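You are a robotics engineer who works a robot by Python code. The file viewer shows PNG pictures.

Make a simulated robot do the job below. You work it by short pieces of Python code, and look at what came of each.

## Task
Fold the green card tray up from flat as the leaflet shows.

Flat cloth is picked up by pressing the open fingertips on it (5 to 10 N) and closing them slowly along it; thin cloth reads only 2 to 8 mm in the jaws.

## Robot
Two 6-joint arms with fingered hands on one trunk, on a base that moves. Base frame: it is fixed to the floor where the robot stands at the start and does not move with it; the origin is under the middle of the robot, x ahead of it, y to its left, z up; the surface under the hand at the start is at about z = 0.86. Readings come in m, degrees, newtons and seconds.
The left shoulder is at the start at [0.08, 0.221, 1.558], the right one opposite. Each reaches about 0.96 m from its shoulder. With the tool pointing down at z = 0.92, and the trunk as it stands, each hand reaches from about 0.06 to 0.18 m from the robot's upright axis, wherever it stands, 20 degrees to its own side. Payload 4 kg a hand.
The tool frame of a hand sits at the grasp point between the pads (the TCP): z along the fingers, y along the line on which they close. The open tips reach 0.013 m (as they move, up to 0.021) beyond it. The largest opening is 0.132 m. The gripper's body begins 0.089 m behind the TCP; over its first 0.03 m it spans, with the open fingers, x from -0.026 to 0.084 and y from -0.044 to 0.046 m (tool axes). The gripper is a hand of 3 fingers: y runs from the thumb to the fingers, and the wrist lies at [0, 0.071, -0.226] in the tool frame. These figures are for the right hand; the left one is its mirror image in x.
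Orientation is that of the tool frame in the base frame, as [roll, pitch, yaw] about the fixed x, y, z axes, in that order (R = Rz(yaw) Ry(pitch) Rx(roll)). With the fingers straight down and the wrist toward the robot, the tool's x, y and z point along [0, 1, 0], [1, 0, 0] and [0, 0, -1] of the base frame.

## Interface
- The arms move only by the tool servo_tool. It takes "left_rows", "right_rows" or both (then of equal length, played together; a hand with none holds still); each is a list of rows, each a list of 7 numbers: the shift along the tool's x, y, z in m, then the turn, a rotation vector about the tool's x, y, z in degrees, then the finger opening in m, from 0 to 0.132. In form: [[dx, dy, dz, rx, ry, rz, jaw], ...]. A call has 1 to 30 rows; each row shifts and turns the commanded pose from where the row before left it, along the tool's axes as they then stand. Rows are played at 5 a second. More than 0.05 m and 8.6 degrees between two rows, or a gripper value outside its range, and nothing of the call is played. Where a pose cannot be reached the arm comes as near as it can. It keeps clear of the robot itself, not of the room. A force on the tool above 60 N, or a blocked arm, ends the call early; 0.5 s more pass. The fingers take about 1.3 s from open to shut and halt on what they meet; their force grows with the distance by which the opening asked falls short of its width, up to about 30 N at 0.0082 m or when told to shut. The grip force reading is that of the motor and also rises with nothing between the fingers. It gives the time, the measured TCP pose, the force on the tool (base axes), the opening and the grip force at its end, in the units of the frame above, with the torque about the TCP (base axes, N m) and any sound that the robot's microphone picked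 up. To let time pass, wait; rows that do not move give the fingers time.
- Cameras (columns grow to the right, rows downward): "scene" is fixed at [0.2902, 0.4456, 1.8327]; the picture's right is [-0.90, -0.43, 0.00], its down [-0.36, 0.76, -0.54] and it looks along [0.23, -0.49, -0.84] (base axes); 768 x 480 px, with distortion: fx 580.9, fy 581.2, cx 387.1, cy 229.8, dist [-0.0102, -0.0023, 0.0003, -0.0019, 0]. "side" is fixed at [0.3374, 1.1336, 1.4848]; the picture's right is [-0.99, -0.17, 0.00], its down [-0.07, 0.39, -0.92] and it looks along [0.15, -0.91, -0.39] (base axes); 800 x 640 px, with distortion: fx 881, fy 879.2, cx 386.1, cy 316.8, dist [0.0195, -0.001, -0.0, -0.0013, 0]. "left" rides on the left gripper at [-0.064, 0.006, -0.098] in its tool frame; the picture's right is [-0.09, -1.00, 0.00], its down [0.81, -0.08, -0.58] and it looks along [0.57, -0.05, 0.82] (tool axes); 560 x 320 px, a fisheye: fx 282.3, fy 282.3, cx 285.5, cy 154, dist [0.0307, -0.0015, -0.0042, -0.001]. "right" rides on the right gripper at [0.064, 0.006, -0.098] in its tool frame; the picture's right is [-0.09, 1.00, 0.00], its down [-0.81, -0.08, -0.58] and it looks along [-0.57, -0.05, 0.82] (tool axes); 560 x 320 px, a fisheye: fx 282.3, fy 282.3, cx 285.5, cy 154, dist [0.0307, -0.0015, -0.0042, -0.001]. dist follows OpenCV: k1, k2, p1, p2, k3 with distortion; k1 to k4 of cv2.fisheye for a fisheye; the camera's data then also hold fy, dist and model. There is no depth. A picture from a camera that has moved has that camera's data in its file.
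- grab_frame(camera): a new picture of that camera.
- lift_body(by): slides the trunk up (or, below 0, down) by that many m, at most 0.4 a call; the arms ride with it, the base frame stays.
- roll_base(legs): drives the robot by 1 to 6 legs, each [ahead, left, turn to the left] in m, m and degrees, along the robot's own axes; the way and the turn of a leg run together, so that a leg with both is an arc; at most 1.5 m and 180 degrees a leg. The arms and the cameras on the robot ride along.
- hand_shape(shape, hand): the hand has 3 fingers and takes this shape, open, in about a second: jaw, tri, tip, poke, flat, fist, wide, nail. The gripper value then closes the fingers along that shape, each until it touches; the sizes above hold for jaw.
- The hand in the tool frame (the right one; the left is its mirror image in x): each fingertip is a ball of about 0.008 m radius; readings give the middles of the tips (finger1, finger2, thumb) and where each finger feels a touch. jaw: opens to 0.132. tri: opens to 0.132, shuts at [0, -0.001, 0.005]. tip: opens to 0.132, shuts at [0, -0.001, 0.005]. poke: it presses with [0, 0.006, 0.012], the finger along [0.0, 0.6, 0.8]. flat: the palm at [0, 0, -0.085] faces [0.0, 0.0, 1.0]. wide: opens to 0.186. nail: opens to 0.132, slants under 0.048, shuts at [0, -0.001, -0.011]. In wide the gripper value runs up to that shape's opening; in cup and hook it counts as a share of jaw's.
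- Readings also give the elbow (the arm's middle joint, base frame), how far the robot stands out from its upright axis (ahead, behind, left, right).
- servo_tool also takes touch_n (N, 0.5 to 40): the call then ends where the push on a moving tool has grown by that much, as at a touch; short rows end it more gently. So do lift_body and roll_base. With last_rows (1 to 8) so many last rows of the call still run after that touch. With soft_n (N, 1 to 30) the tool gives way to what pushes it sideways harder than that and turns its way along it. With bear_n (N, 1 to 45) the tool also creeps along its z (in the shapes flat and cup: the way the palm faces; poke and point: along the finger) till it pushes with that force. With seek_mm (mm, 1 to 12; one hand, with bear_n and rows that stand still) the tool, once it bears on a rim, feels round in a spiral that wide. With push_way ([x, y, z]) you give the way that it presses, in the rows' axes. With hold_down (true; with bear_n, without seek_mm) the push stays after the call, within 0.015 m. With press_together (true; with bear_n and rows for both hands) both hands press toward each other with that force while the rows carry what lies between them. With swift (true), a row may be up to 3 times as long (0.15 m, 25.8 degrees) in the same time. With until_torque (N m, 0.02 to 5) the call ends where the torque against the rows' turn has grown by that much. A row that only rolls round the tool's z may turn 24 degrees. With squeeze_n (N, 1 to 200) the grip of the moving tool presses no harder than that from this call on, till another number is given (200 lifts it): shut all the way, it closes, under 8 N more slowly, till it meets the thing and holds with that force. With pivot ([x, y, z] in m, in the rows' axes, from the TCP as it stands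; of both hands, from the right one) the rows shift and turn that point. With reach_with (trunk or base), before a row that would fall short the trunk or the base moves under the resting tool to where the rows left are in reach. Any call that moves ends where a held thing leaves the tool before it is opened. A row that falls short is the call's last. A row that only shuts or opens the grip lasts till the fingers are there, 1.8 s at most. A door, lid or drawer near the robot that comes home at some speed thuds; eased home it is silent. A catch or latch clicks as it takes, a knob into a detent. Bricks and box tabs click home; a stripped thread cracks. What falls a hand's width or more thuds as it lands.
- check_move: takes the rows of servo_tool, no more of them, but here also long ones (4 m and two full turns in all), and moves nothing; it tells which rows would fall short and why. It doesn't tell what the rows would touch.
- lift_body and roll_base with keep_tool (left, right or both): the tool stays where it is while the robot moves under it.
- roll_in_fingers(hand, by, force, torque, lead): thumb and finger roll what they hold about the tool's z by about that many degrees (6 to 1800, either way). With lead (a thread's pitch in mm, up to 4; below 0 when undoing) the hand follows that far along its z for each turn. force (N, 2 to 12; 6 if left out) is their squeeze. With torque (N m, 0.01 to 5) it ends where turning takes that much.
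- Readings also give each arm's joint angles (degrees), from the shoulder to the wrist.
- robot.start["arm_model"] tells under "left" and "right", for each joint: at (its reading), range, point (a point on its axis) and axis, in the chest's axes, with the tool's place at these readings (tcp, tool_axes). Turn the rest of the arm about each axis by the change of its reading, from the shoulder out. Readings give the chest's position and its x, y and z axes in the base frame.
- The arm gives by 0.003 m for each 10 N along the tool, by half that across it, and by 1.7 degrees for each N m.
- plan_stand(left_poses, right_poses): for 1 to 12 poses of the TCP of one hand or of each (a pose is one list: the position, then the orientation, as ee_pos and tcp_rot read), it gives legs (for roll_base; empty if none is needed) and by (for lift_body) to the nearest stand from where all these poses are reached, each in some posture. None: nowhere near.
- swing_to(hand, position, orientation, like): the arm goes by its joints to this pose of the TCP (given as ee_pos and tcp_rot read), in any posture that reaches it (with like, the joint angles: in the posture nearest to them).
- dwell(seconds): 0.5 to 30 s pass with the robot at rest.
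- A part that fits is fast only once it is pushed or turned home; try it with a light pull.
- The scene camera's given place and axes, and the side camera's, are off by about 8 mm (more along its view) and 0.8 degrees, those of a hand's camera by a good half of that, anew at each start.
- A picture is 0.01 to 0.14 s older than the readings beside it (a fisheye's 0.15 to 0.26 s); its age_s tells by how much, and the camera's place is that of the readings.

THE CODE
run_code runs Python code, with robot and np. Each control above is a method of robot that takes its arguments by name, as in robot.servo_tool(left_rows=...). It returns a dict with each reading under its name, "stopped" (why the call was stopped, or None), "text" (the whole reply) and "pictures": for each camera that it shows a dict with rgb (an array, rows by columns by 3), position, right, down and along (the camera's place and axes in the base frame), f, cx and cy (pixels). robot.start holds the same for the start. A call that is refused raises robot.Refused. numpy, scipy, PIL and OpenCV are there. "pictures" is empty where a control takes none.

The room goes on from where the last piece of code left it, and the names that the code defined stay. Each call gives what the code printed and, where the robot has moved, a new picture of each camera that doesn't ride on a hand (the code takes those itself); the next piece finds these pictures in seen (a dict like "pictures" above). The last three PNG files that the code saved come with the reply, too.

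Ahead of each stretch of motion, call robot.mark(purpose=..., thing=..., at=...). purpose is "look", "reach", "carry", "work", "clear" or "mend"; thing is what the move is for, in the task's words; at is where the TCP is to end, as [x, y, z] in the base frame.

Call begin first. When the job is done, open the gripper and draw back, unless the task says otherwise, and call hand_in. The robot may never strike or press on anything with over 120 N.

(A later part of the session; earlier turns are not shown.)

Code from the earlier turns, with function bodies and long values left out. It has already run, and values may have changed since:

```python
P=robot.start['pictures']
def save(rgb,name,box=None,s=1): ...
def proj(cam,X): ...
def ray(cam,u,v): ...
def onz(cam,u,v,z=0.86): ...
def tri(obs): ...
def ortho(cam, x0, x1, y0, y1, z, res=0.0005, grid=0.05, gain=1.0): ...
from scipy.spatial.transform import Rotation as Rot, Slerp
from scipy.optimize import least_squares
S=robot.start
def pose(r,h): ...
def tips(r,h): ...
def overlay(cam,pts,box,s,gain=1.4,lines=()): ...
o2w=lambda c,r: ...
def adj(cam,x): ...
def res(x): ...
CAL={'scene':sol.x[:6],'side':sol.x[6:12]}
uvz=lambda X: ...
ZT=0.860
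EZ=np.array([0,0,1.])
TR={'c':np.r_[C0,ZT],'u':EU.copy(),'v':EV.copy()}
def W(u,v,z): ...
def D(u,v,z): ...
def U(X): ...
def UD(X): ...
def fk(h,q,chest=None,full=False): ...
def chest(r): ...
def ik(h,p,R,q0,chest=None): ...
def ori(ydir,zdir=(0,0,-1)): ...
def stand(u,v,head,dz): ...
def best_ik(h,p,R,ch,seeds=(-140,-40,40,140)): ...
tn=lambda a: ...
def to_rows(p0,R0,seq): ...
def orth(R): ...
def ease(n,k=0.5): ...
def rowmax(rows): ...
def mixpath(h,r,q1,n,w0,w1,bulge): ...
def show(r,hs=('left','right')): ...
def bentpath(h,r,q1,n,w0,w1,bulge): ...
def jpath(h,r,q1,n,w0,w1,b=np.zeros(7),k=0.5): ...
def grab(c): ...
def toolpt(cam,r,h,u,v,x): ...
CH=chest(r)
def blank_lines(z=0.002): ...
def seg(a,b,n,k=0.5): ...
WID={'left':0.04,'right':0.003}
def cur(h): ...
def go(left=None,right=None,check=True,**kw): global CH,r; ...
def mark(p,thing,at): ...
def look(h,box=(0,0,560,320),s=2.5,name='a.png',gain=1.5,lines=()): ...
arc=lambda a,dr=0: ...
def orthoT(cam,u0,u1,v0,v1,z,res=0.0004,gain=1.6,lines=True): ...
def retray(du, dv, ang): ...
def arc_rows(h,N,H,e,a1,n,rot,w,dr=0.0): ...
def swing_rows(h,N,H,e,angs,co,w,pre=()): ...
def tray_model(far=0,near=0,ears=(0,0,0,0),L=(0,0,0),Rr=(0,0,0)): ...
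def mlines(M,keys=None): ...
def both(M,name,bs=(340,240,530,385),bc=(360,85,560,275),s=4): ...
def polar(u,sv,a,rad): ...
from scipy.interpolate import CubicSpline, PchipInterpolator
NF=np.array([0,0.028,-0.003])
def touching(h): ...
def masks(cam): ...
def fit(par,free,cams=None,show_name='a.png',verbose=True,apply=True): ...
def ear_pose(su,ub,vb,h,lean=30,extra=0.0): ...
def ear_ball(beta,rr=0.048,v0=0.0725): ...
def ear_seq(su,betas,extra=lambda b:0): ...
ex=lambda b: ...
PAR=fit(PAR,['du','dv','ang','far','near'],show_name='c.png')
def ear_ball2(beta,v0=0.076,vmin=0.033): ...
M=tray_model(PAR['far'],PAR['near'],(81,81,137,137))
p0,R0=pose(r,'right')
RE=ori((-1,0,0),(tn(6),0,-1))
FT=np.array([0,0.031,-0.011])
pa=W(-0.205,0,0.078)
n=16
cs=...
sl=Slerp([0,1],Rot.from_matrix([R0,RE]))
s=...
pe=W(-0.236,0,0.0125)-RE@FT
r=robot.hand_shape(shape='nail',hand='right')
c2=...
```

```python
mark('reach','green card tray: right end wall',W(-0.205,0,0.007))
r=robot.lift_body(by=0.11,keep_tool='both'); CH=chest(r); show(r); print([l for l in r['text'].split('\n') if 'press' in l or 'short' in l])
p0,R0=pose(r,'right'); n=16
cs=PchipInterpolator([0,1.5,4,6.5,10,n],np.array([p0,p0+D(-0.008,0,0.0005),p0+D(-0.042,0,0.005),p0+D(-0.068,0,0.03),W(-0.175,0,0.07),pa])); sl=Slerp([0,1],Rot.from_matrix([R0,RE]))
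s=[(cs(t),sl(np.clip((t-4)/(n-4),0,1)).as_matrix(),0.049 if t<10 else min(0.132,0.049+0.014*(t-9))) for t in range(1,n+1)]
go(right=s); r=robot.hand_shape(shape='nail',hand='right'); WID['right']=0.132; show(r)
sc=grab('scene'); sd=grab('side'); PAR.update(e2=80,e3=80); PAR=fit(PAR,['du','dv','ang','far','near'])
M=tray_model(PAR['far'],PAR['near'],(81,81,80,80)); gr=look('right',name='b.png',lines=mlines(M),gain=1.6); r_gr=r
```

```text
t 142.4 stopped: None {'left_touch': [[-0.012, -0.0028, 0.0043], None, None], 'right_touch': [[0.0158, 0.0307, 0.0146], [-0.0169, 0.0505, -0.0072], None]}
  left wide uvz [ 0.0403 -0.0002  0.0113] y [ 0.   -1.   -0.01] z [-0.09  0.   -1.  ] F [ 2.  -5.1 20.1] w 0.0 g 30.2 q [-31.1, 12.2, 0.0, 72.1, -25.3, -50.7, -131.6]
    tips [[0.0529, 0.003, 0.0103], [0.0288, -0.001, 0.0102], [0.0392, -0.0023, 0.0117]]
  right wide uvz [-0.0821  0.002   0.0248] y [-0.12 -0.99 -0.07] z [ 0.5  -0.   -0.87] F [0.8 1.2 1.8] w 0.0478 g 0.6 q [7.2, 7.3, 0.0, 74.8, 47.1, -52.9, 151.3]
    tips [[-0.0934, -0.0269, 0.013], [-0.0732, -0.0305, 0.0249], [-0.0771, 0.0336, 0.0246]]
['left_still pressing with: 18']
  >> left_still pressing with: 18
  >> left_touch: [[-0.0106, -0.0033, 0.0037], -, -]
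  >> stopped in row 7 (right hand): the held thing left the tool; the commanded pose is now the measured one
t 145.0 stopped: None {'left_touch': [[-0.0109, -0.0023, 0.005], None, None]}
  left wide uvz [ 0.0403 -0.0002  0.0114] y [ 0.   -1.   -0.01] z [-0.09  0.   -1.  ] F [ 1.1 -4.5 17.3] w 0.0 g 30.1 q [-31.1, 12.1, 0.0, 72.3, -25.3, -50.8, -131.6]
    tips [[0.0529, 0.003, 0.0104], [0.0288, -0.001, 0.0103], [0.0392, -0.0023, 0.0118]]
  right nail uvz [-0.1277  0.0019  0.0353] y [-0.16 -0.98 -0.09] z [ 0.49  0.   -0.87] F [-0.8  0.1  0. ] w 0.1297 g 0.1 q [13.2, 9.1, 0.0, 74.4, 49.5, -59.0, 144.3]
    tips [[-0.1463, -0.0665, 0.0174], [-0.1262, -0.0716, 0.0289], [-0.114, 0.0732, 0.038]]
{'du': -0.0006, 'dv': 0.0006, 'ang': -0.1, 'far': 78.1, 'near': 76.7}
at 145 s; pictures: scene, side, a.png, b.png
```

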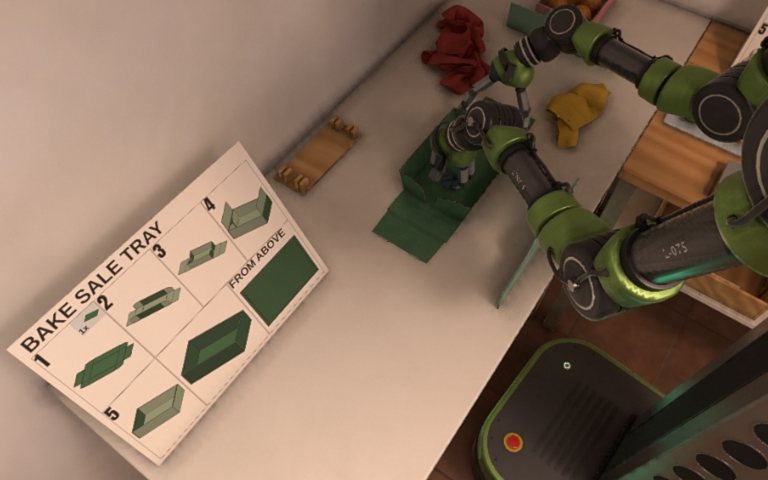

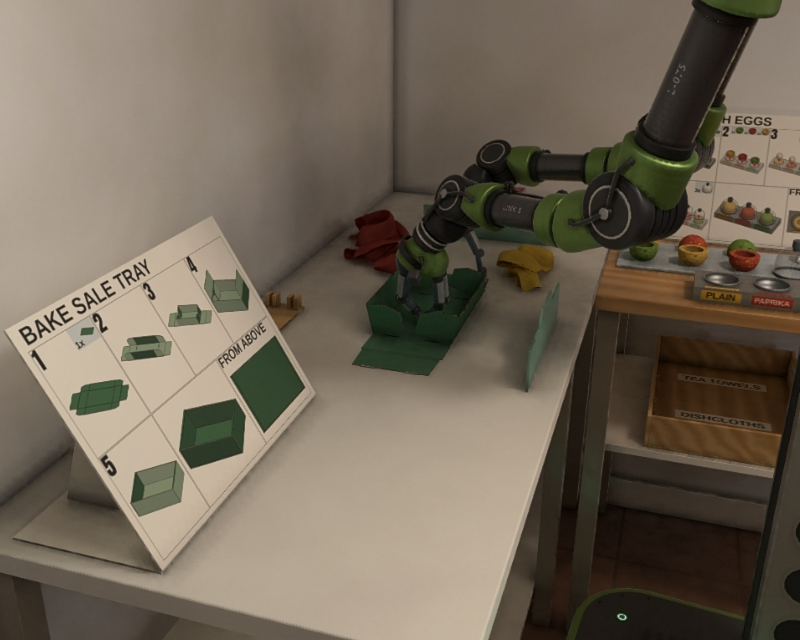

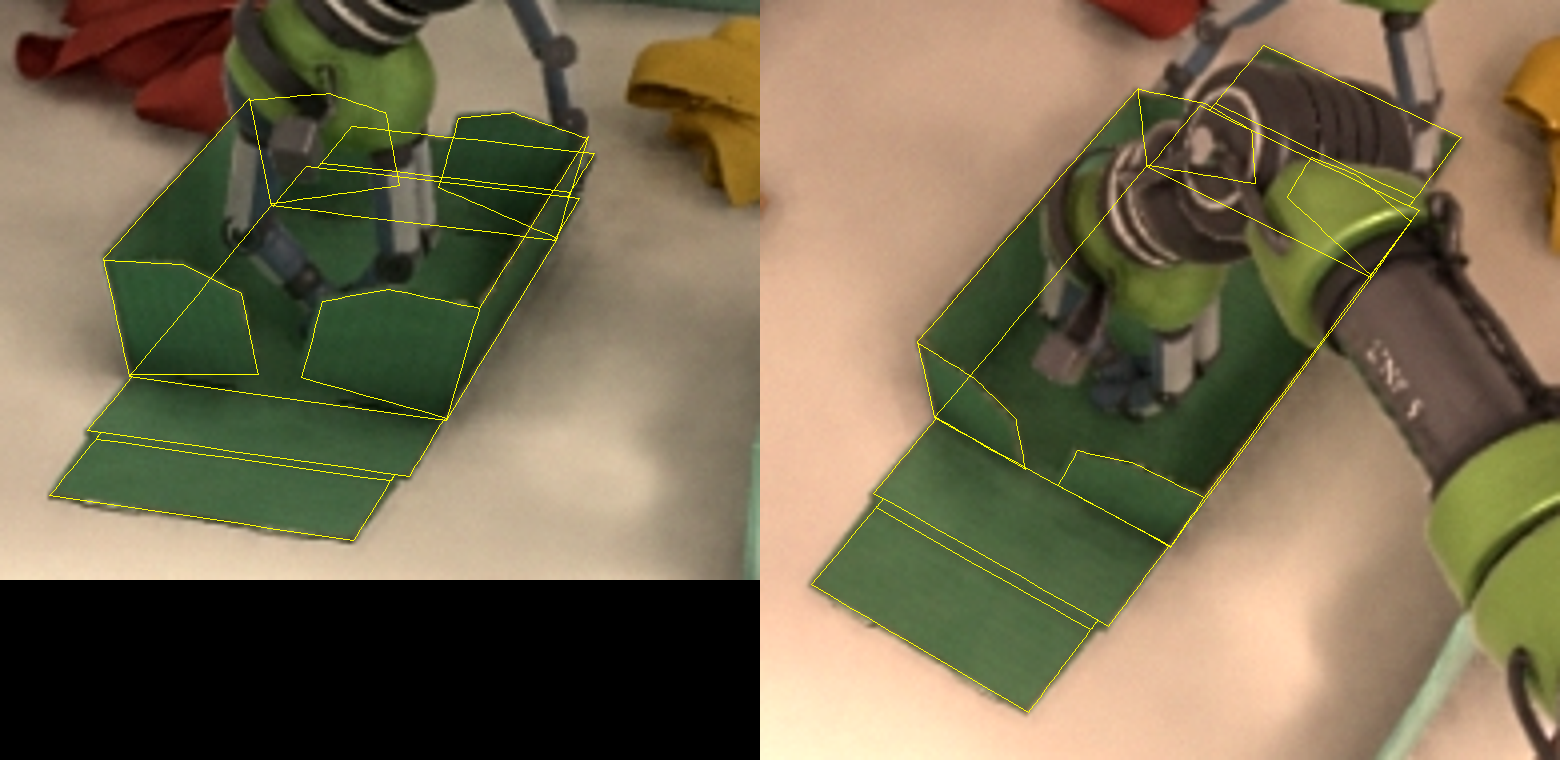

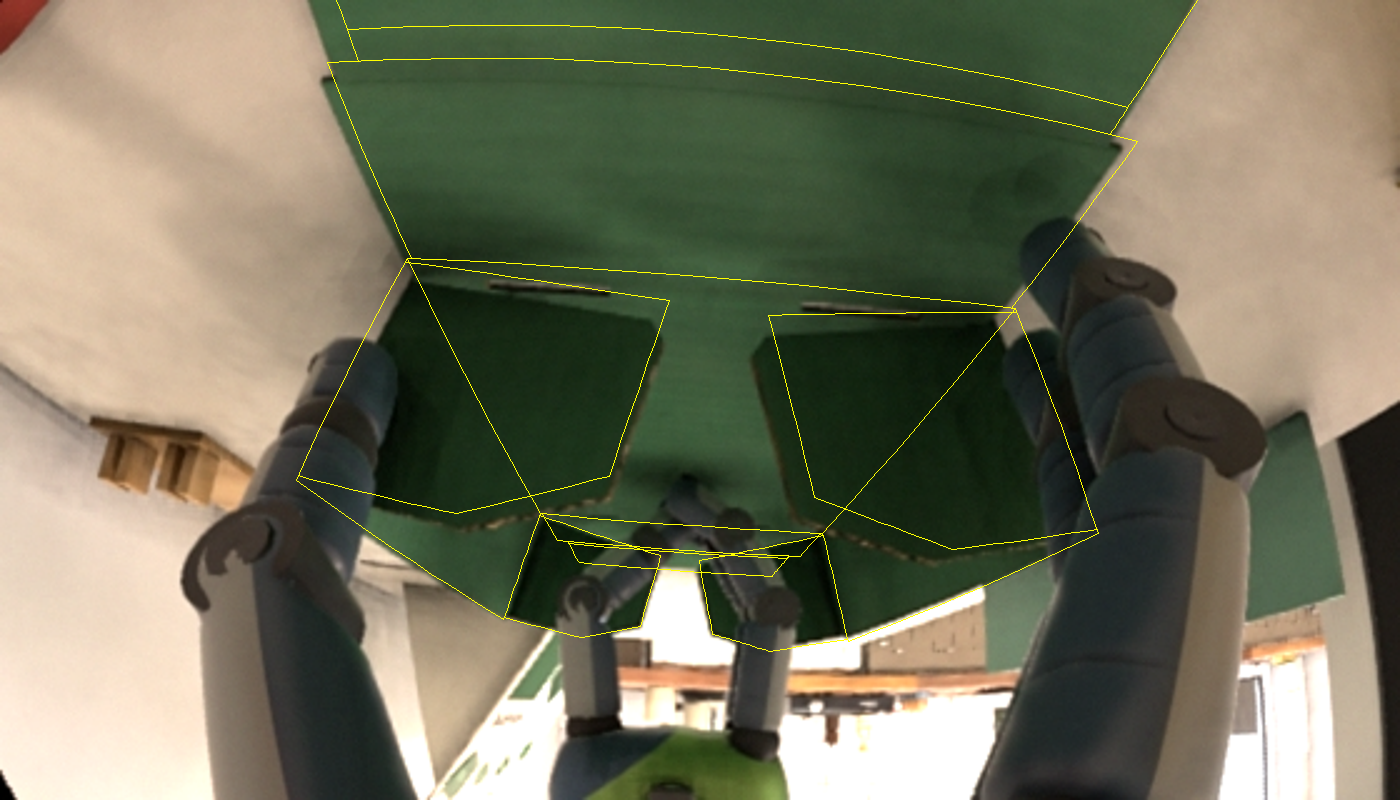

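```python
_go=go
def go(left=None,right=None,allow=False,**kw):
    _go(left=left,right=right,**kw)
    if r['stopped'] and not allow: show(r); raise RuntimeError('stopped')
    return r
p0,R0=pose(r,'right'); pe=W(-0.2365,0,0.0125)-RE@FT; n=15
cs=PchipInterpolator([0,3,7,11,n],np.array([p0,p0+D(-0.025,0,0.008),W(-0.185,0,0.045),W(-0.203,0,0.03),pe])); sl=Slerp([0,1],Rot.from_matrix([R0,RE]))
s=[(cs(t),sl(np.clip((t-1)/12,0,1)).as_matrix(),max(0.046,0.132-0.016*max(0,t-1))) for t in range(1,n+1)]
print(rowmax(to_rows(p0,R0,s)))
mark('reach','green card tray: right end wall',pe)
go(right=s); show(r)
gr=look('right',name='b.png',lines=mlines(M),gain=1.6)
```

```text
(np.float64(0.0091), np.float64(6.84))
  >> left_still pressing with: 18
  >> left_touch: [[-0.0115, -0.0031, 0.0041], -, -]
t 148.5 stopped: None {'left_touch': [[-0.0115, -0.0031, 0.0041], None, None]}
  left wide uvz [ 0.0408 -0.0007  0.0113] y [ 0.   -1.   -0.01] z [-0.09  0.   -1.  ] F [ 0.5 -4.4 17.4] w 0.0 g 29.8 q [-31.1, 12.0, 0.0, 72.4, -25.3, -50.8, -131.6]
    tips [[0.0535, 0.0025, 0.0103], [0.0294, -0.0016, 0.0102], [0.0398, -0.0028, 0.0117]]
  right nail uvz [-0.2048 -0.0018  0.0049] y [-0.99 -0.   -0.11] z [ 0.11 -0.01 -0.99] F [ 0.8  0.7 -0.9] w 0.0455 g 0.1 q [16.1, 25.0, 0.0, 50.9, 42.1, -95.2, 65.1]
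    tips [[-0.2371, 0.0107, 0.0121], [-0.2356, -0.0141, 0.0109], [-0.1739, -0.0019, 0.0198]]
at 148 s; pictures: scene, side, b.png
```

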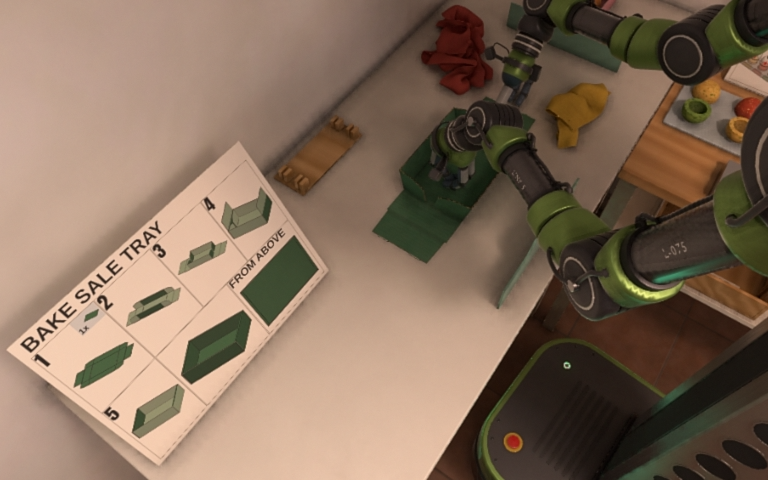

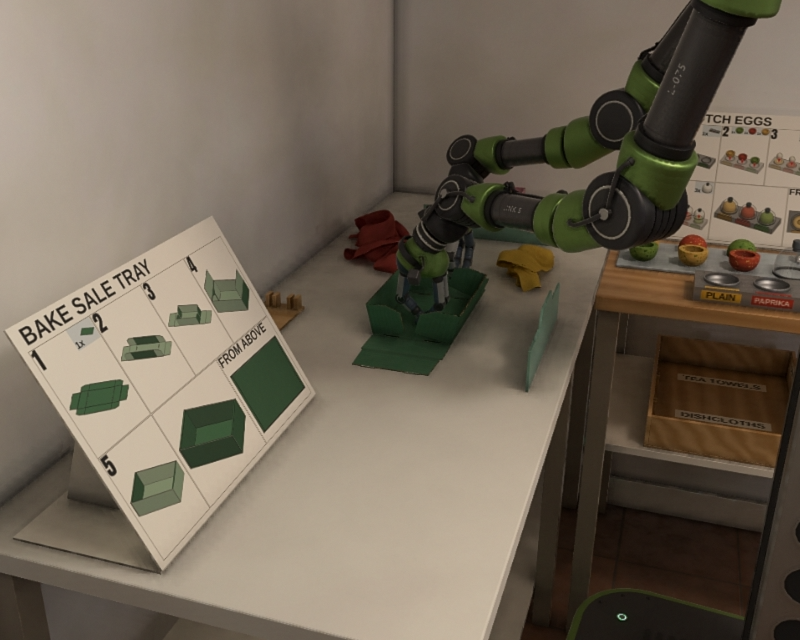

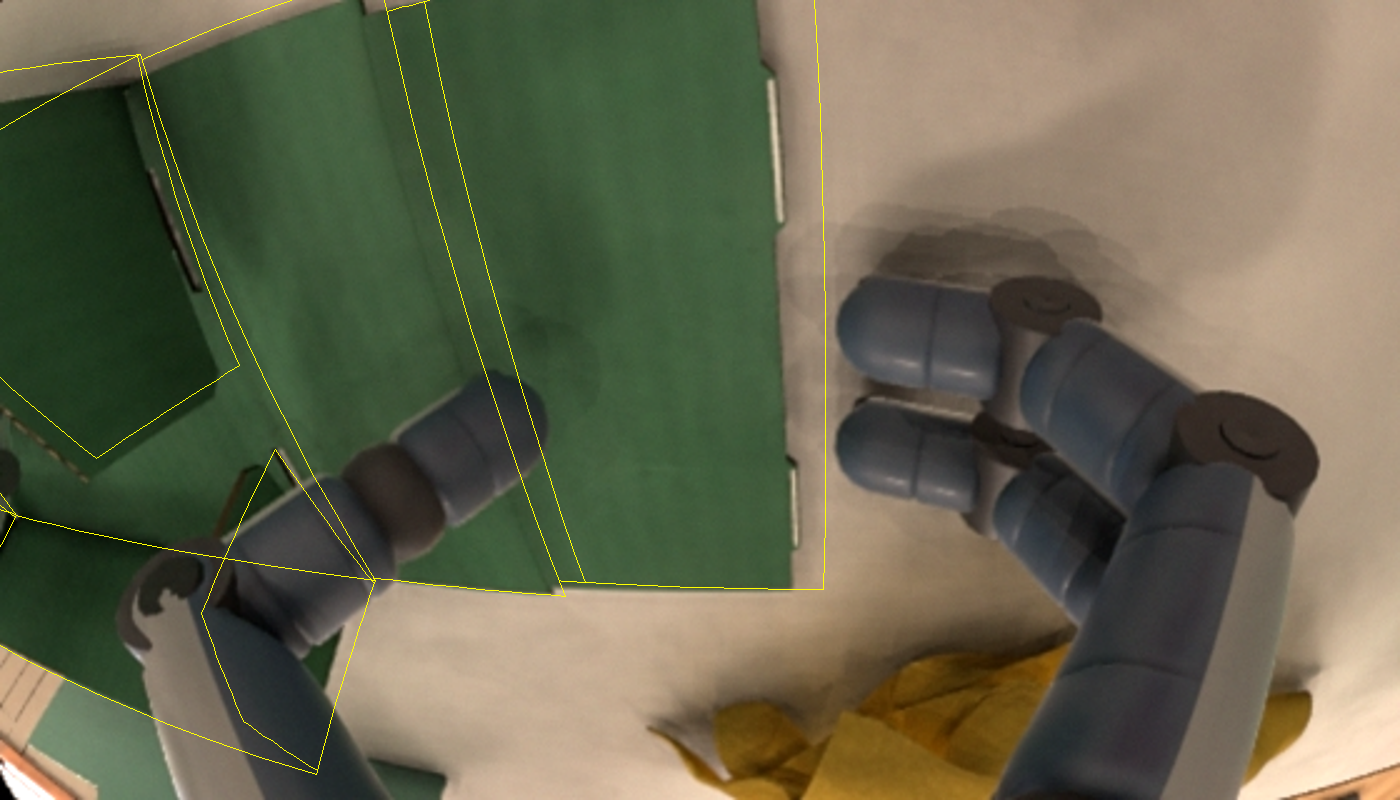

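```python
HC0={}
for h in('left','right'):
    p,R=pose(S,h); c=P[h]; HC0[h]=dict(c,position=R.T@(c['position']-p),right=R.T@c['right'],down=R.T@c['down'],along=R.T@c['along'])
obsR=[((0,-0.0747,0.004),(415/6+59.5,272/6+109.5)),((0.012,0.074,0.0048),(365/6+379.5,272/6+59.5)),((-0.012,0.074,0.0048),(310/6+379.5,530/6+59.5)),
((0,-0.0317,-0.0122),(497/2.5-.5,420/2.5-.5)),((0.012,0.031,-0.011),(888/2.5-.5,325/2.5-.5)),((-0.012,0.031,-0.011),(882/2.5-.5,447/2.5-.5))]
obsL=[((0,-0.0747,0.004),(340/6+379.5,290/6+109.5)),((-0.012,0.074,0.0048),(385/6+59.5,295/6+59.5)),((0.012,0.074,0.0048),(438/6+59.5,548/6+59.5)),
((0,-0.0287,-0.0122),(355,172)),((-0.012,0.028,-0.011),(213,134)),((0.012,0.028,-0.011),(214,183))]
HCAL={}
for h,ob in(('right',obsR),('left',obsL)):
    f=lambda x:np.r_[(proj(adj(HC0[h],x),[o[0] for o in ob])-[o[1] for o in ob]).ravel()/1.5,x[:3]/0.004,x[3:]/0.007]
    so=least_squares(f,np.zeros(6)); HCAL[h]=so.x; print(h,so.x.round(4),(so.fun[:12]*1.5).round(1))
def grab(c):
    g=robot.grab_frame(camera=c)['pictures'][c]
    if c in('scene','side'): return adj(g,CAL[c])
    p,R=pose(r,c); x=HCAL[c]; return adj(g,np.r_[R@x[:3],R@x[3:]])
gr=grab('right')
for nm,(a,b) in dict(edge1=(762,40),edge2=(778,300),edge3=(790,585),tab1a=(775,72),tab1b=(786,222),tab2a=(797,470),tab2b=(801,548),outer_corner=(366,13),outer_corner2=(551,593),base_corner=(132,84),slot_a=(152,172),slot_b=(198,290),strip=(395,130),strip2=(432,130)).items():
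    print(nm,U(onz(gr,a/2.5-.5,b/2.5-.5,ZT+0.002)))
save(overlay(gr,tips(r,'right'),(0,0,400,260),3.5,2.0),'b.png')
```

```text
right [-0.0005  0.0042 -0.0021 -0.0007 -0.0014  0.0028] [-0.4 -0.9 -0.5 -0.1 -0.4  1.3  0.2  1.1  0.7 -1.   0.3 -0.2]
left [-0.0028 -0.0008 -0.0016 -0.0023  0.0002 -0.0031] [-0.4 -0.1 -0.6 -0.2  0.2  1.4  0.5  0.4 -0.9 -0.7  1.2 -0.6]
edge1 [-0.2205  0.0499  0.002 ]
edge2 [-0.2202  0.0084  0.002 ]
edge3 [-0.2201 -0.0646  0.002 ]
tab1a [-0.2219  0.0452  0.002 ]
tab1b [-0.2222  0.0221  0.002 ]
tab2a [-0.2223 -0.0288  0.002 ]
tab2b [-0.2227 -0.0516  0.002 ]
outer_corner [-0.1611  0.063   0.002 ]
outer_corner2 [-0.161  -0.0711  0.002 ]
base_corner [-0.1025  0.065   0.002 ]
slot_a [-0.0996  0.0465  0.002 ]
slot_b [-0.0992  0.019   0.002 ]
strip [-0.1612  0.0433  0.002 ]
strip2 [-0.168   0.0422  0.002 ]
at 148 s; pictures: b.png
```

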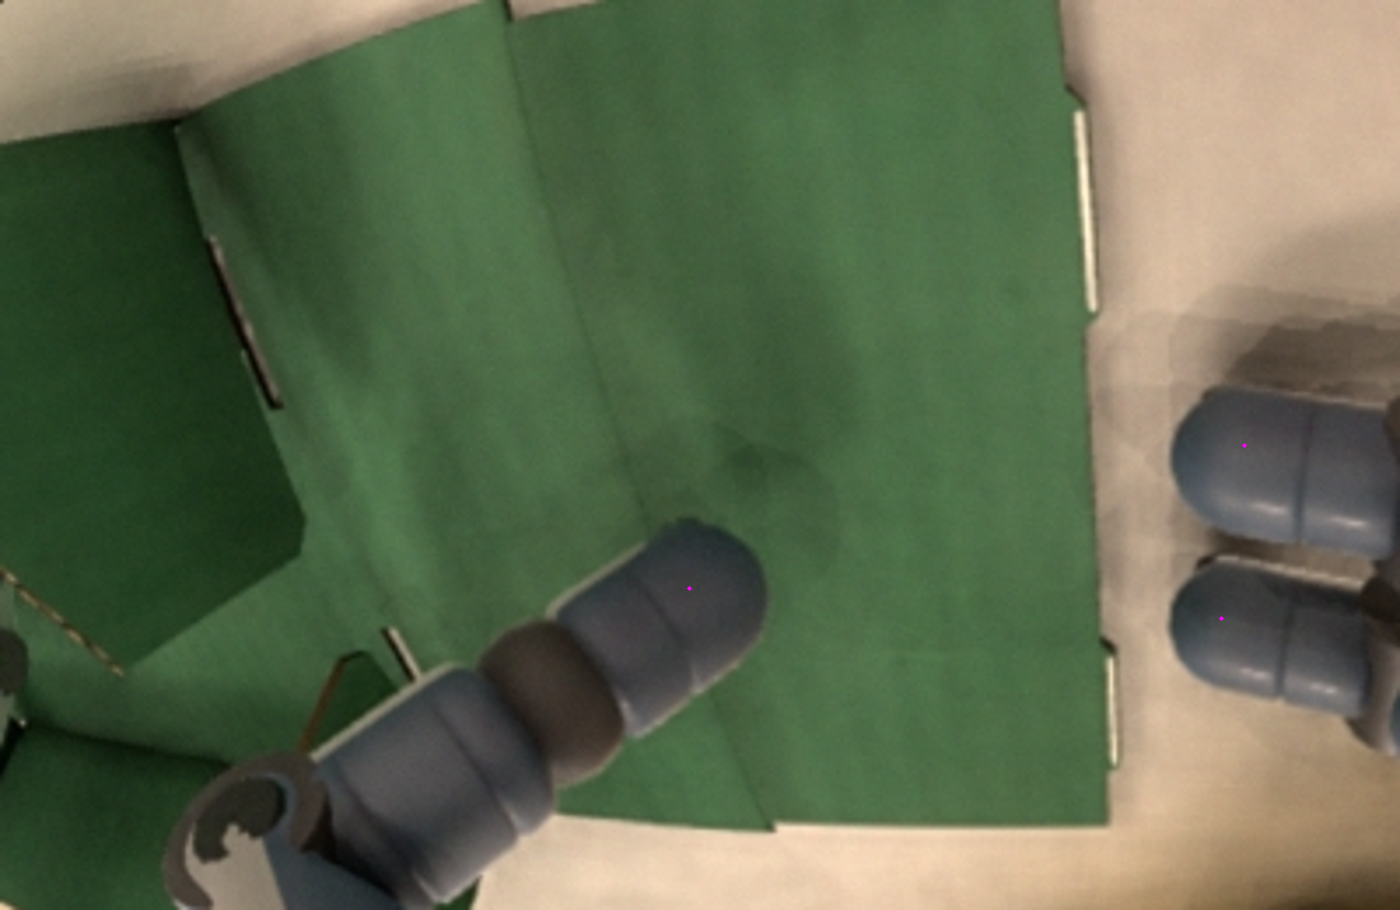

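```python
p,R=pose(r,'right'); e=-TR['u']
mark('work','green card tray: nails to the right end flap',p+D(0.0135,0,-0.003))
go(right=[(p+D(d,-0.0005,-z),R,0.046) for d,z in((0.001,0.0015),(0.002,0.002),(0.003,0.002),(0.005,0.002),(0.007,0.002),(0.009,0.002),(0.011,0.002),(0.0125,0.002),(0.0132,0.002),(0.0132,0.002))],bear_n=4,push_way=list(map(float,R.T@-EZ))); show(r)
gr=look('right',(200,60,500,250),4.5,'a.png')
Ht=W(-0.164,0,0.0015)
s=swing_rows('right',NF,Ht,e,[0.5,2,4,7,10.5,14.5,18,21,23],0.15,0.046,pre=(0.0008,0.0012,0.0015))
mark('work','green card tray: raise the right end flap',W(-0.17,0,0.05))
R=pose(r,'right')[1]
go(right=s,bear_n=9,push_way=list(map(float,R.T@-e))); show(r)
gr=look('right',name='b.png')
```

```text
>> left_still pressing with: 18
  >> left_touch: [[-0.0115, -0.0027, 0.0043], -, -]
  >> right_touch: [[0.0135, 0.0278, -0.0034], [-0.0096, 0.0276, -0.0034], -]
t 150.6 stopped: None {'left_touch': [[-0.0115, -0.0027, 0.0043], None, None], 'right_touch': [[0.0135, 0.0278, -0.0034], [-0.0096, 0.0276, -0.0034], None]}
  left wide uvz [ 0.0408 -0.0007  0.0113] y [ 0.   -1.   -0.01] z [-0.09  0.   -1.  ] F [ 1.  -3.5 16.5] w 0.0 g 30.0 q [-31.1, 12.1, 0.0, 72.3, -25.3, -50.7, -131.6]
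    tips [[0.0535, 0.0025, 0.0103], [0.0294, -0.0016, 0.0102], [0.0398, -0.0028, 0.0117]]
  right nail uvz [-0.1936 -0.0006 -0.0004] y [-0.99 -0.   -0.1 ] z [ 0.1  -0.   -0.99] F [-2.5  0.2  3.9] w 0.0468 g 0.0 q [14.8, 24.2, 0.0, 51.4, 42.3, -93.9, 65.8]
    tips [[-0.2258, 0.0109, 0.0071], [-0.2258, -0.0127, 0.0071], [-0.1626, -0.0007, 0.0143]]
from -1.7 deg, radius 0.0578
  >> left_still pressing with: 18
  >> left_touch: [[-0.0106, -0.004, 0.0026], -, -]
  >> right_touch: [[0.0123, 0.027, -0.0029], [-0.0117, 0.0273, -0.0031], -]
t 153.5 stopped: None {'left_touch': [[-0.0106, -0.004, 0.0026], None, None], 'right_touch': [[0.0123, 0.027, -0.0029], [-0.0117, 0.0273, -0.0031], None]}
  left wide uvz [ 0.041  -0.0007  0.0113] y [ 0.   -1.   -0.01] z [-0.08  0.   -1.  ] F [ 2.5 -3.2 16.7] w 0.0 g 30.1 q [-31.0, 12.0, 0.0, 72.4, -25.3, -50.8, -131.7]
    tips [[0.0537, 0.0026, 0.0104], [0.0296, -0.0015, 0.0101], [0.04, -0.0028, 0.0117]]
  right nail uvz [-0.1871 -0.0009  0.0212] y [-1.   -0.   -0.04] z [ 0.04 -0.   -1.  ] F [-9.1  0.4  2. ] w 0.0462 g 0.0 q [12.8, 21.0, 0.0, 61.0, 40.0, -96.0, 71.2]
    tips [[-0.2188, 0.0105, 0.0307], [-0.2187, -0.0131, 0.0307], [-0.1552, -0.001, 0.034]]
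at 154 s; pictures: scene, side, a.png, b.png
```

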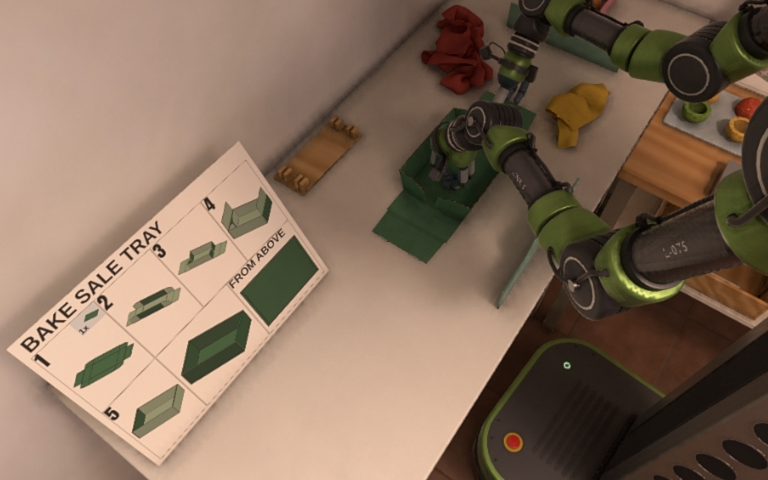

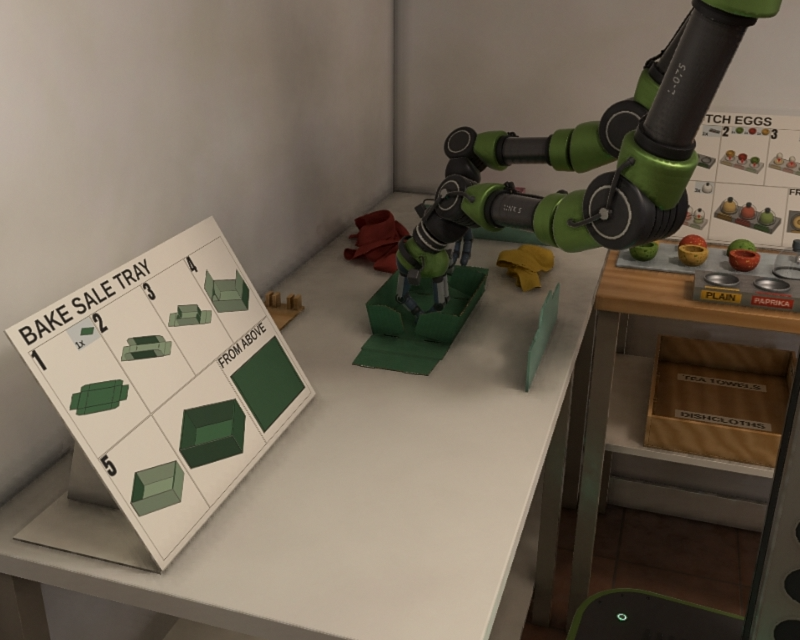

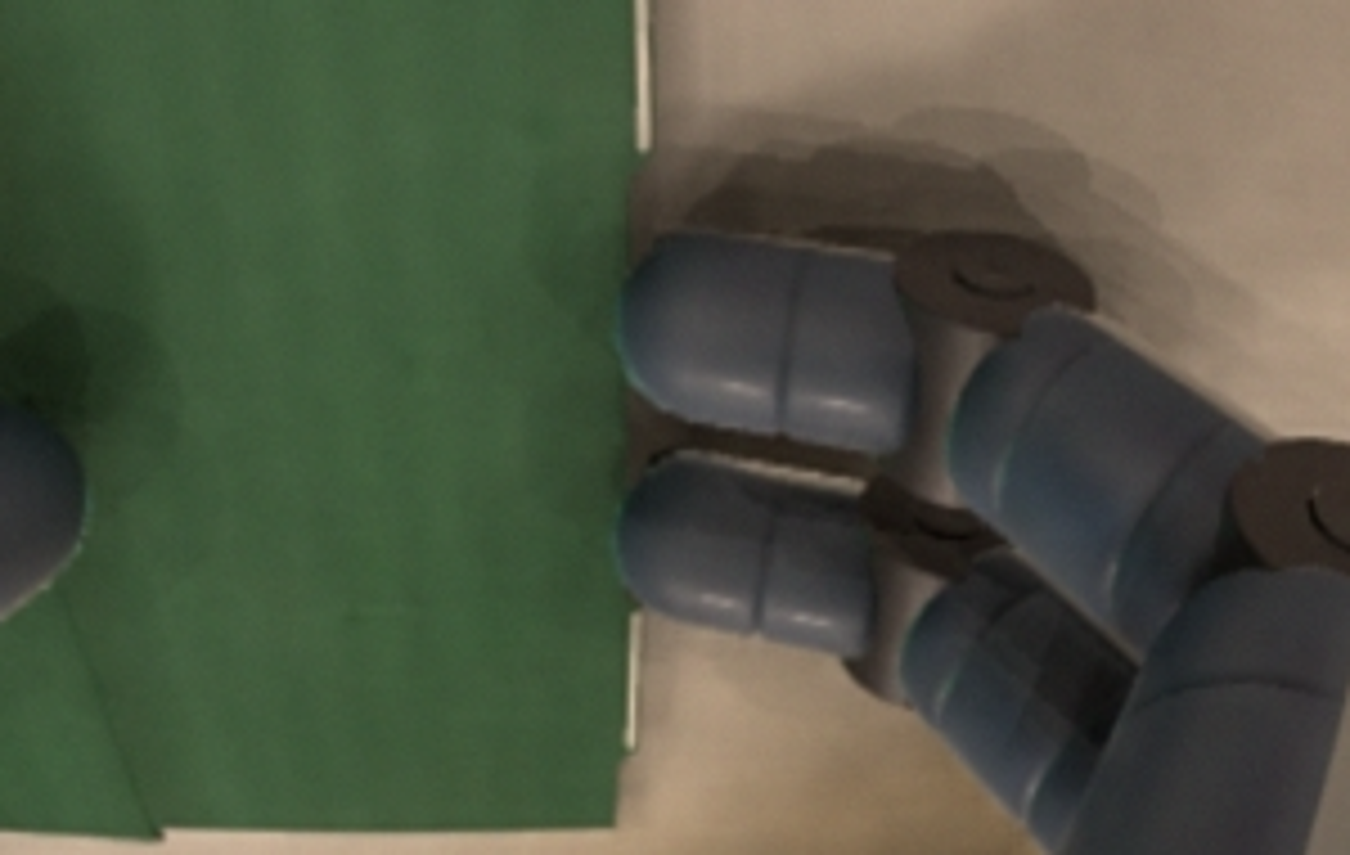

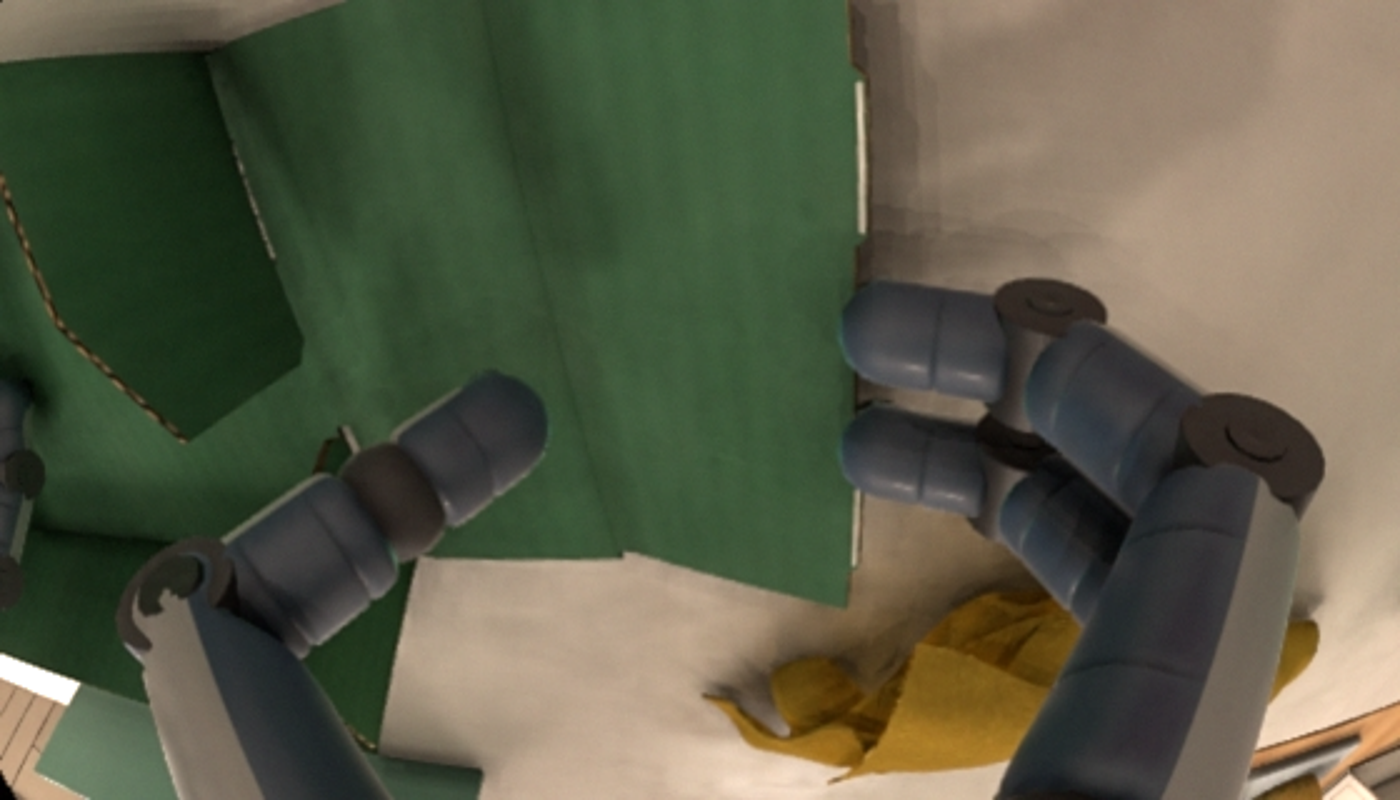

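```python
s=swing_rows('right',NF,Ht,e,[26,30,35,40,45,50,54,57,58,58],0.15,0.046,pre=(0.0003,))
R=pose(r,'right')[1]; a=np.radians(36)
go(right=s,bear_n=8,push_way=list(map(float,R.T@-(np.cos(a)*e+np.sin(a)*EZ)))); show(r,['right'])
gr=look('right',name='a.png')
assert touching('right')
def pol(su,u0,a,rad,v=-0.002): return W(su*(u0+rad*np.cos(np.radians(a))),v,0.002+rad*np.sin(np.radians(a)))
R0=pose(r,'right')[1]; sl=Slerp([0,1],Rot.from_matrix([R0,RE]))
tp=U(tips(r,'right')[:2].mean(0)); print(np.degrees(np.arctan2(tp[2]-0.002,-tp[0]-0.164)),np.hypot(tp[2]-0.002,-tp[0]-0.164))
pts=[(53,0.066,0.2),(44,0.068,0.4),(34,0.070,0.6),(24,0.072,0.8),(15,0.070,1),(11.5,0.061,1),(13,0.051,1),(17,0.044,1)]
s=[(pol(-1,0.164,a,rad)-sl(t).as_matrix()@FT,sl(t).as_matrix(),0.046) for a,rad,t in pts]
go(right=s,allow=True); show(r,['right'])
gr=look('right',name='b.png')
```

```text
from 22.9 deg, radius 0.0555
  >> left_still pressing with: 18
  >> left_touch: [[-0.0102, -0.0035, 0.003], -, -]
  >> right_touch: [[0.0121, 0.0273, -0.0018], [-0.0114, 0.0275, -0.0019], -]
t 156.4 stopped: None {'left_touch': [[-0.0102, -0.0035, 0.003], None, None], 'right_touch': [[0.0121, 0.0273, -0.0018], [-0.0114, 0.0275, -0.0019], None]}
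  right nail uvz [-0.166  -0.0022  0.046 ] y [-1.   -0.    0.05] z [-0.05  0.   -1.  ] F [-2.9  0.8  4.2] w 0.0451 g 0.1 q [8.0, 17.6, 0.0, 71.2, 36.1, -97.0, 78.5]
    tips [[-0.1966, 0.0097, 0.0574], [-0.1963, -0.0137, 0.0579], [-0.1331, -0.0024, 0.0558]]
59.765886761549766 0.06442216177791983
  >> left_still pressing with: 18
  >> left_touch: [[-0.0113, -0.0029, 0.0027], -, -]
t 158.5 stopped: None {'left_touch': [[-0.0113, -0.0029, 0.0027], None, None]}
  right nail uvz [-0.1733 -0.0014  0.0046] y [-0.99  0.   -0.1 ] z [ 0.1  -0.01 -0.99] F [0.4 0.  0.4] w 0.0468 g 0.0 q [12.7, 22.4, 0.0, 55.1, 43.0, -94.1, 68.6]
    tips [[-0.2046, 0.0112, 0.0123], [-0.2052, -0.0133, 0.0122], [-0.1423, -0.0016, 0.0194]]
at 158 s; pictures: scene, side, a.png, b.png
```

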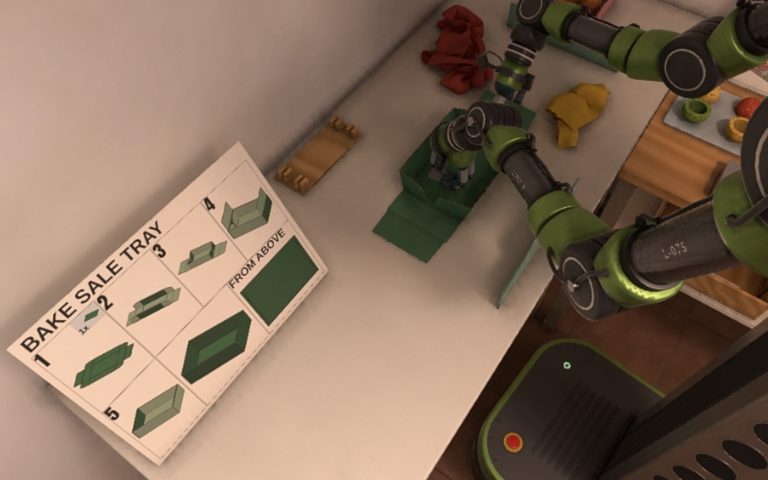

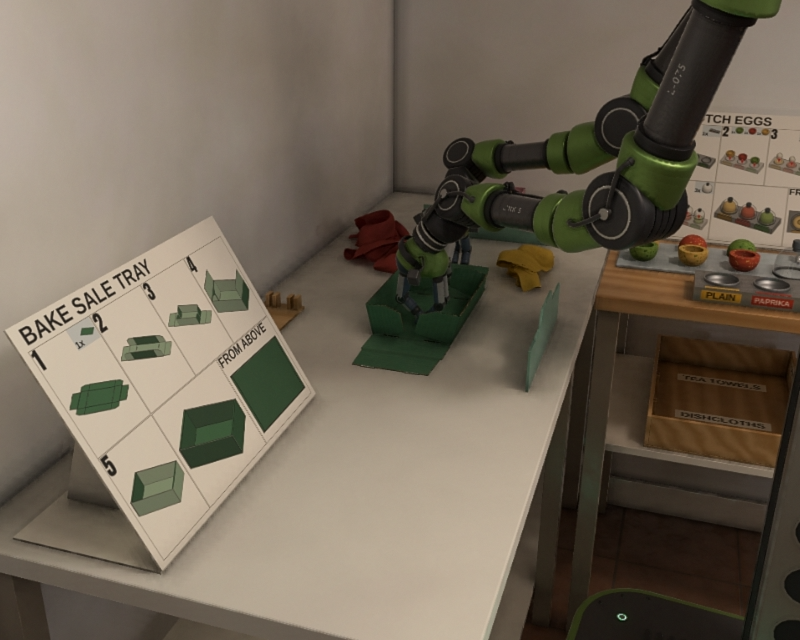

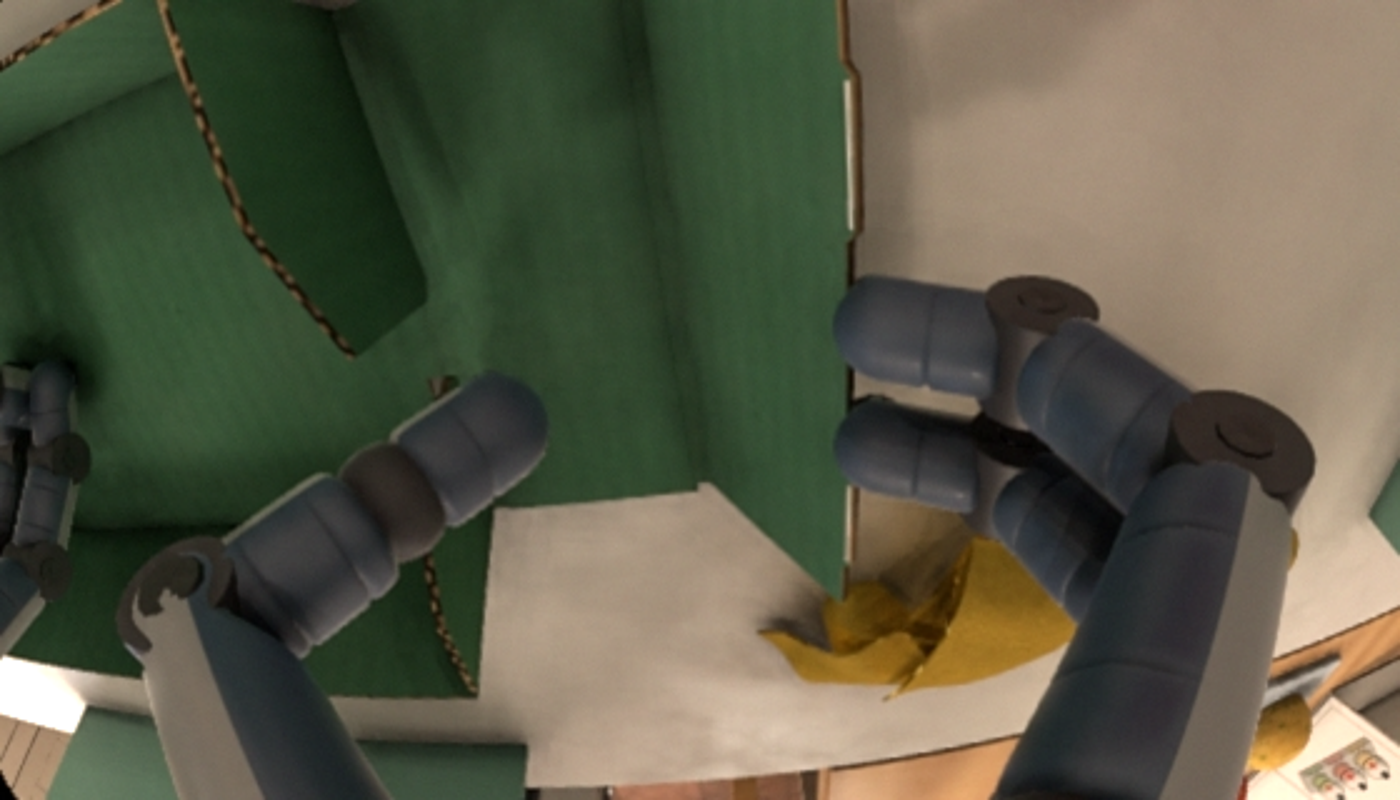

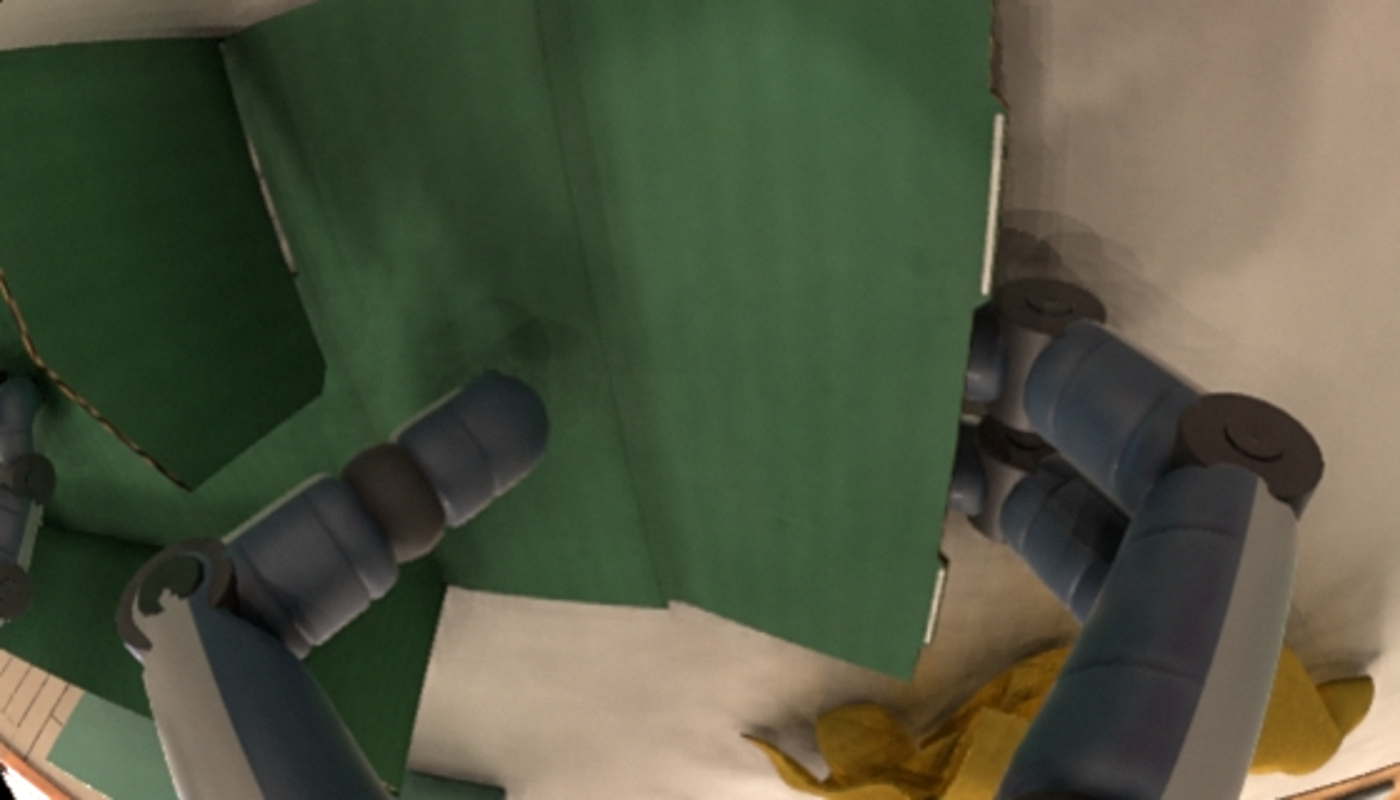

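```python
def RT(t): return ori((-1,0,0),(tn(t),0,-1))
s=[]
for a,rad,t,w in((8,0.101,6,.046),(13,0.100,6,.046),(20,0.099,6,.046),(28,0.098,7,.046),(37,0.098,10,.046),(46,0.097,13,.046),(55,0.097,16,.046),(64,0.097,20,.042),(73,0.097,24,.038),(81,0.097,27,.036),(88,0.097,29,.036),(94,0.097,30,.036),(98,0.097,30,.036),(100,0.097,30,.036),(100,0.097,30,.036),(100,0.097,30,.036)):
    R=RT(t); s.append((pol(-1,0.104,a,rad)-R@np.array([0,w/2+0.008,-0.011]),R,w))
mark('work','green card tray: fold the right end wall up',s[-1][0])
go(right=s,allow=True); show(r)
gr=look('right',name='b.png',gain=1.7); sc=grab('scene'); sd=grab('side')
both(tray_model(78,77,(81,81,90,90),(0,0,0),(88,22,22)),'a.png',bs=(340,215,530,385),bc=(360,85,560,275))
gl=look('left',name='c.png',gain=1.7)
```

```text
>> left_mean force: [-3.77, 1.64, 16.98]
  >> left_still pressing with: 18
  >> left_touch: [[-0.011, -0.003, 0.0026], -, -]
  >> right_mean force: [-0.38, -0.44, 0.27]
  >> right_touch: [[0.0103, 0.0225, -0.0016], -, -]
t 161.9 stopped: None {'left_touch': [[-0.011, -0.003, 0.0026], None, None], 'right_touch': [[0.0103, 0.0225, -0.0016], None, None]}
  left wide uvz [ 0.041  -0.0004  0.0113] y [ 0.   -1.   -0.01] z [-0.09  0.01 -1.  ] F [ 0.4 -3.2 17.6] w 0.0 g 29.9 q [-31.1, 12.1, 0.0, 72.3, -25.3, -50.7, -131.7]
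    tips [[0.0536, 0.0028, 0.0103], [0.0295, -0.0013, 0.0102], [0.0399, -0.0025, 0.0117]]
  right nail uvz [-0.0595 -0.0021  0.1027] y [-0.86  0.   -0.5 ] z [ 0.5   0.   -0.86] F [-0.5 -0.3  0.1] w 0.0364 g 0.0 q [9.1, 18.1, 0.0, 68.2, 68.8, -102.3, 81.1]
    tips [[-0.0878, 0.0103, 0.0983], [-0.0878, -0.0135, 0.0988], [-0.042, -0.0026, 0.1271]]
at 162 s; pictures: scene, side, b.png, a.png, c.png
```

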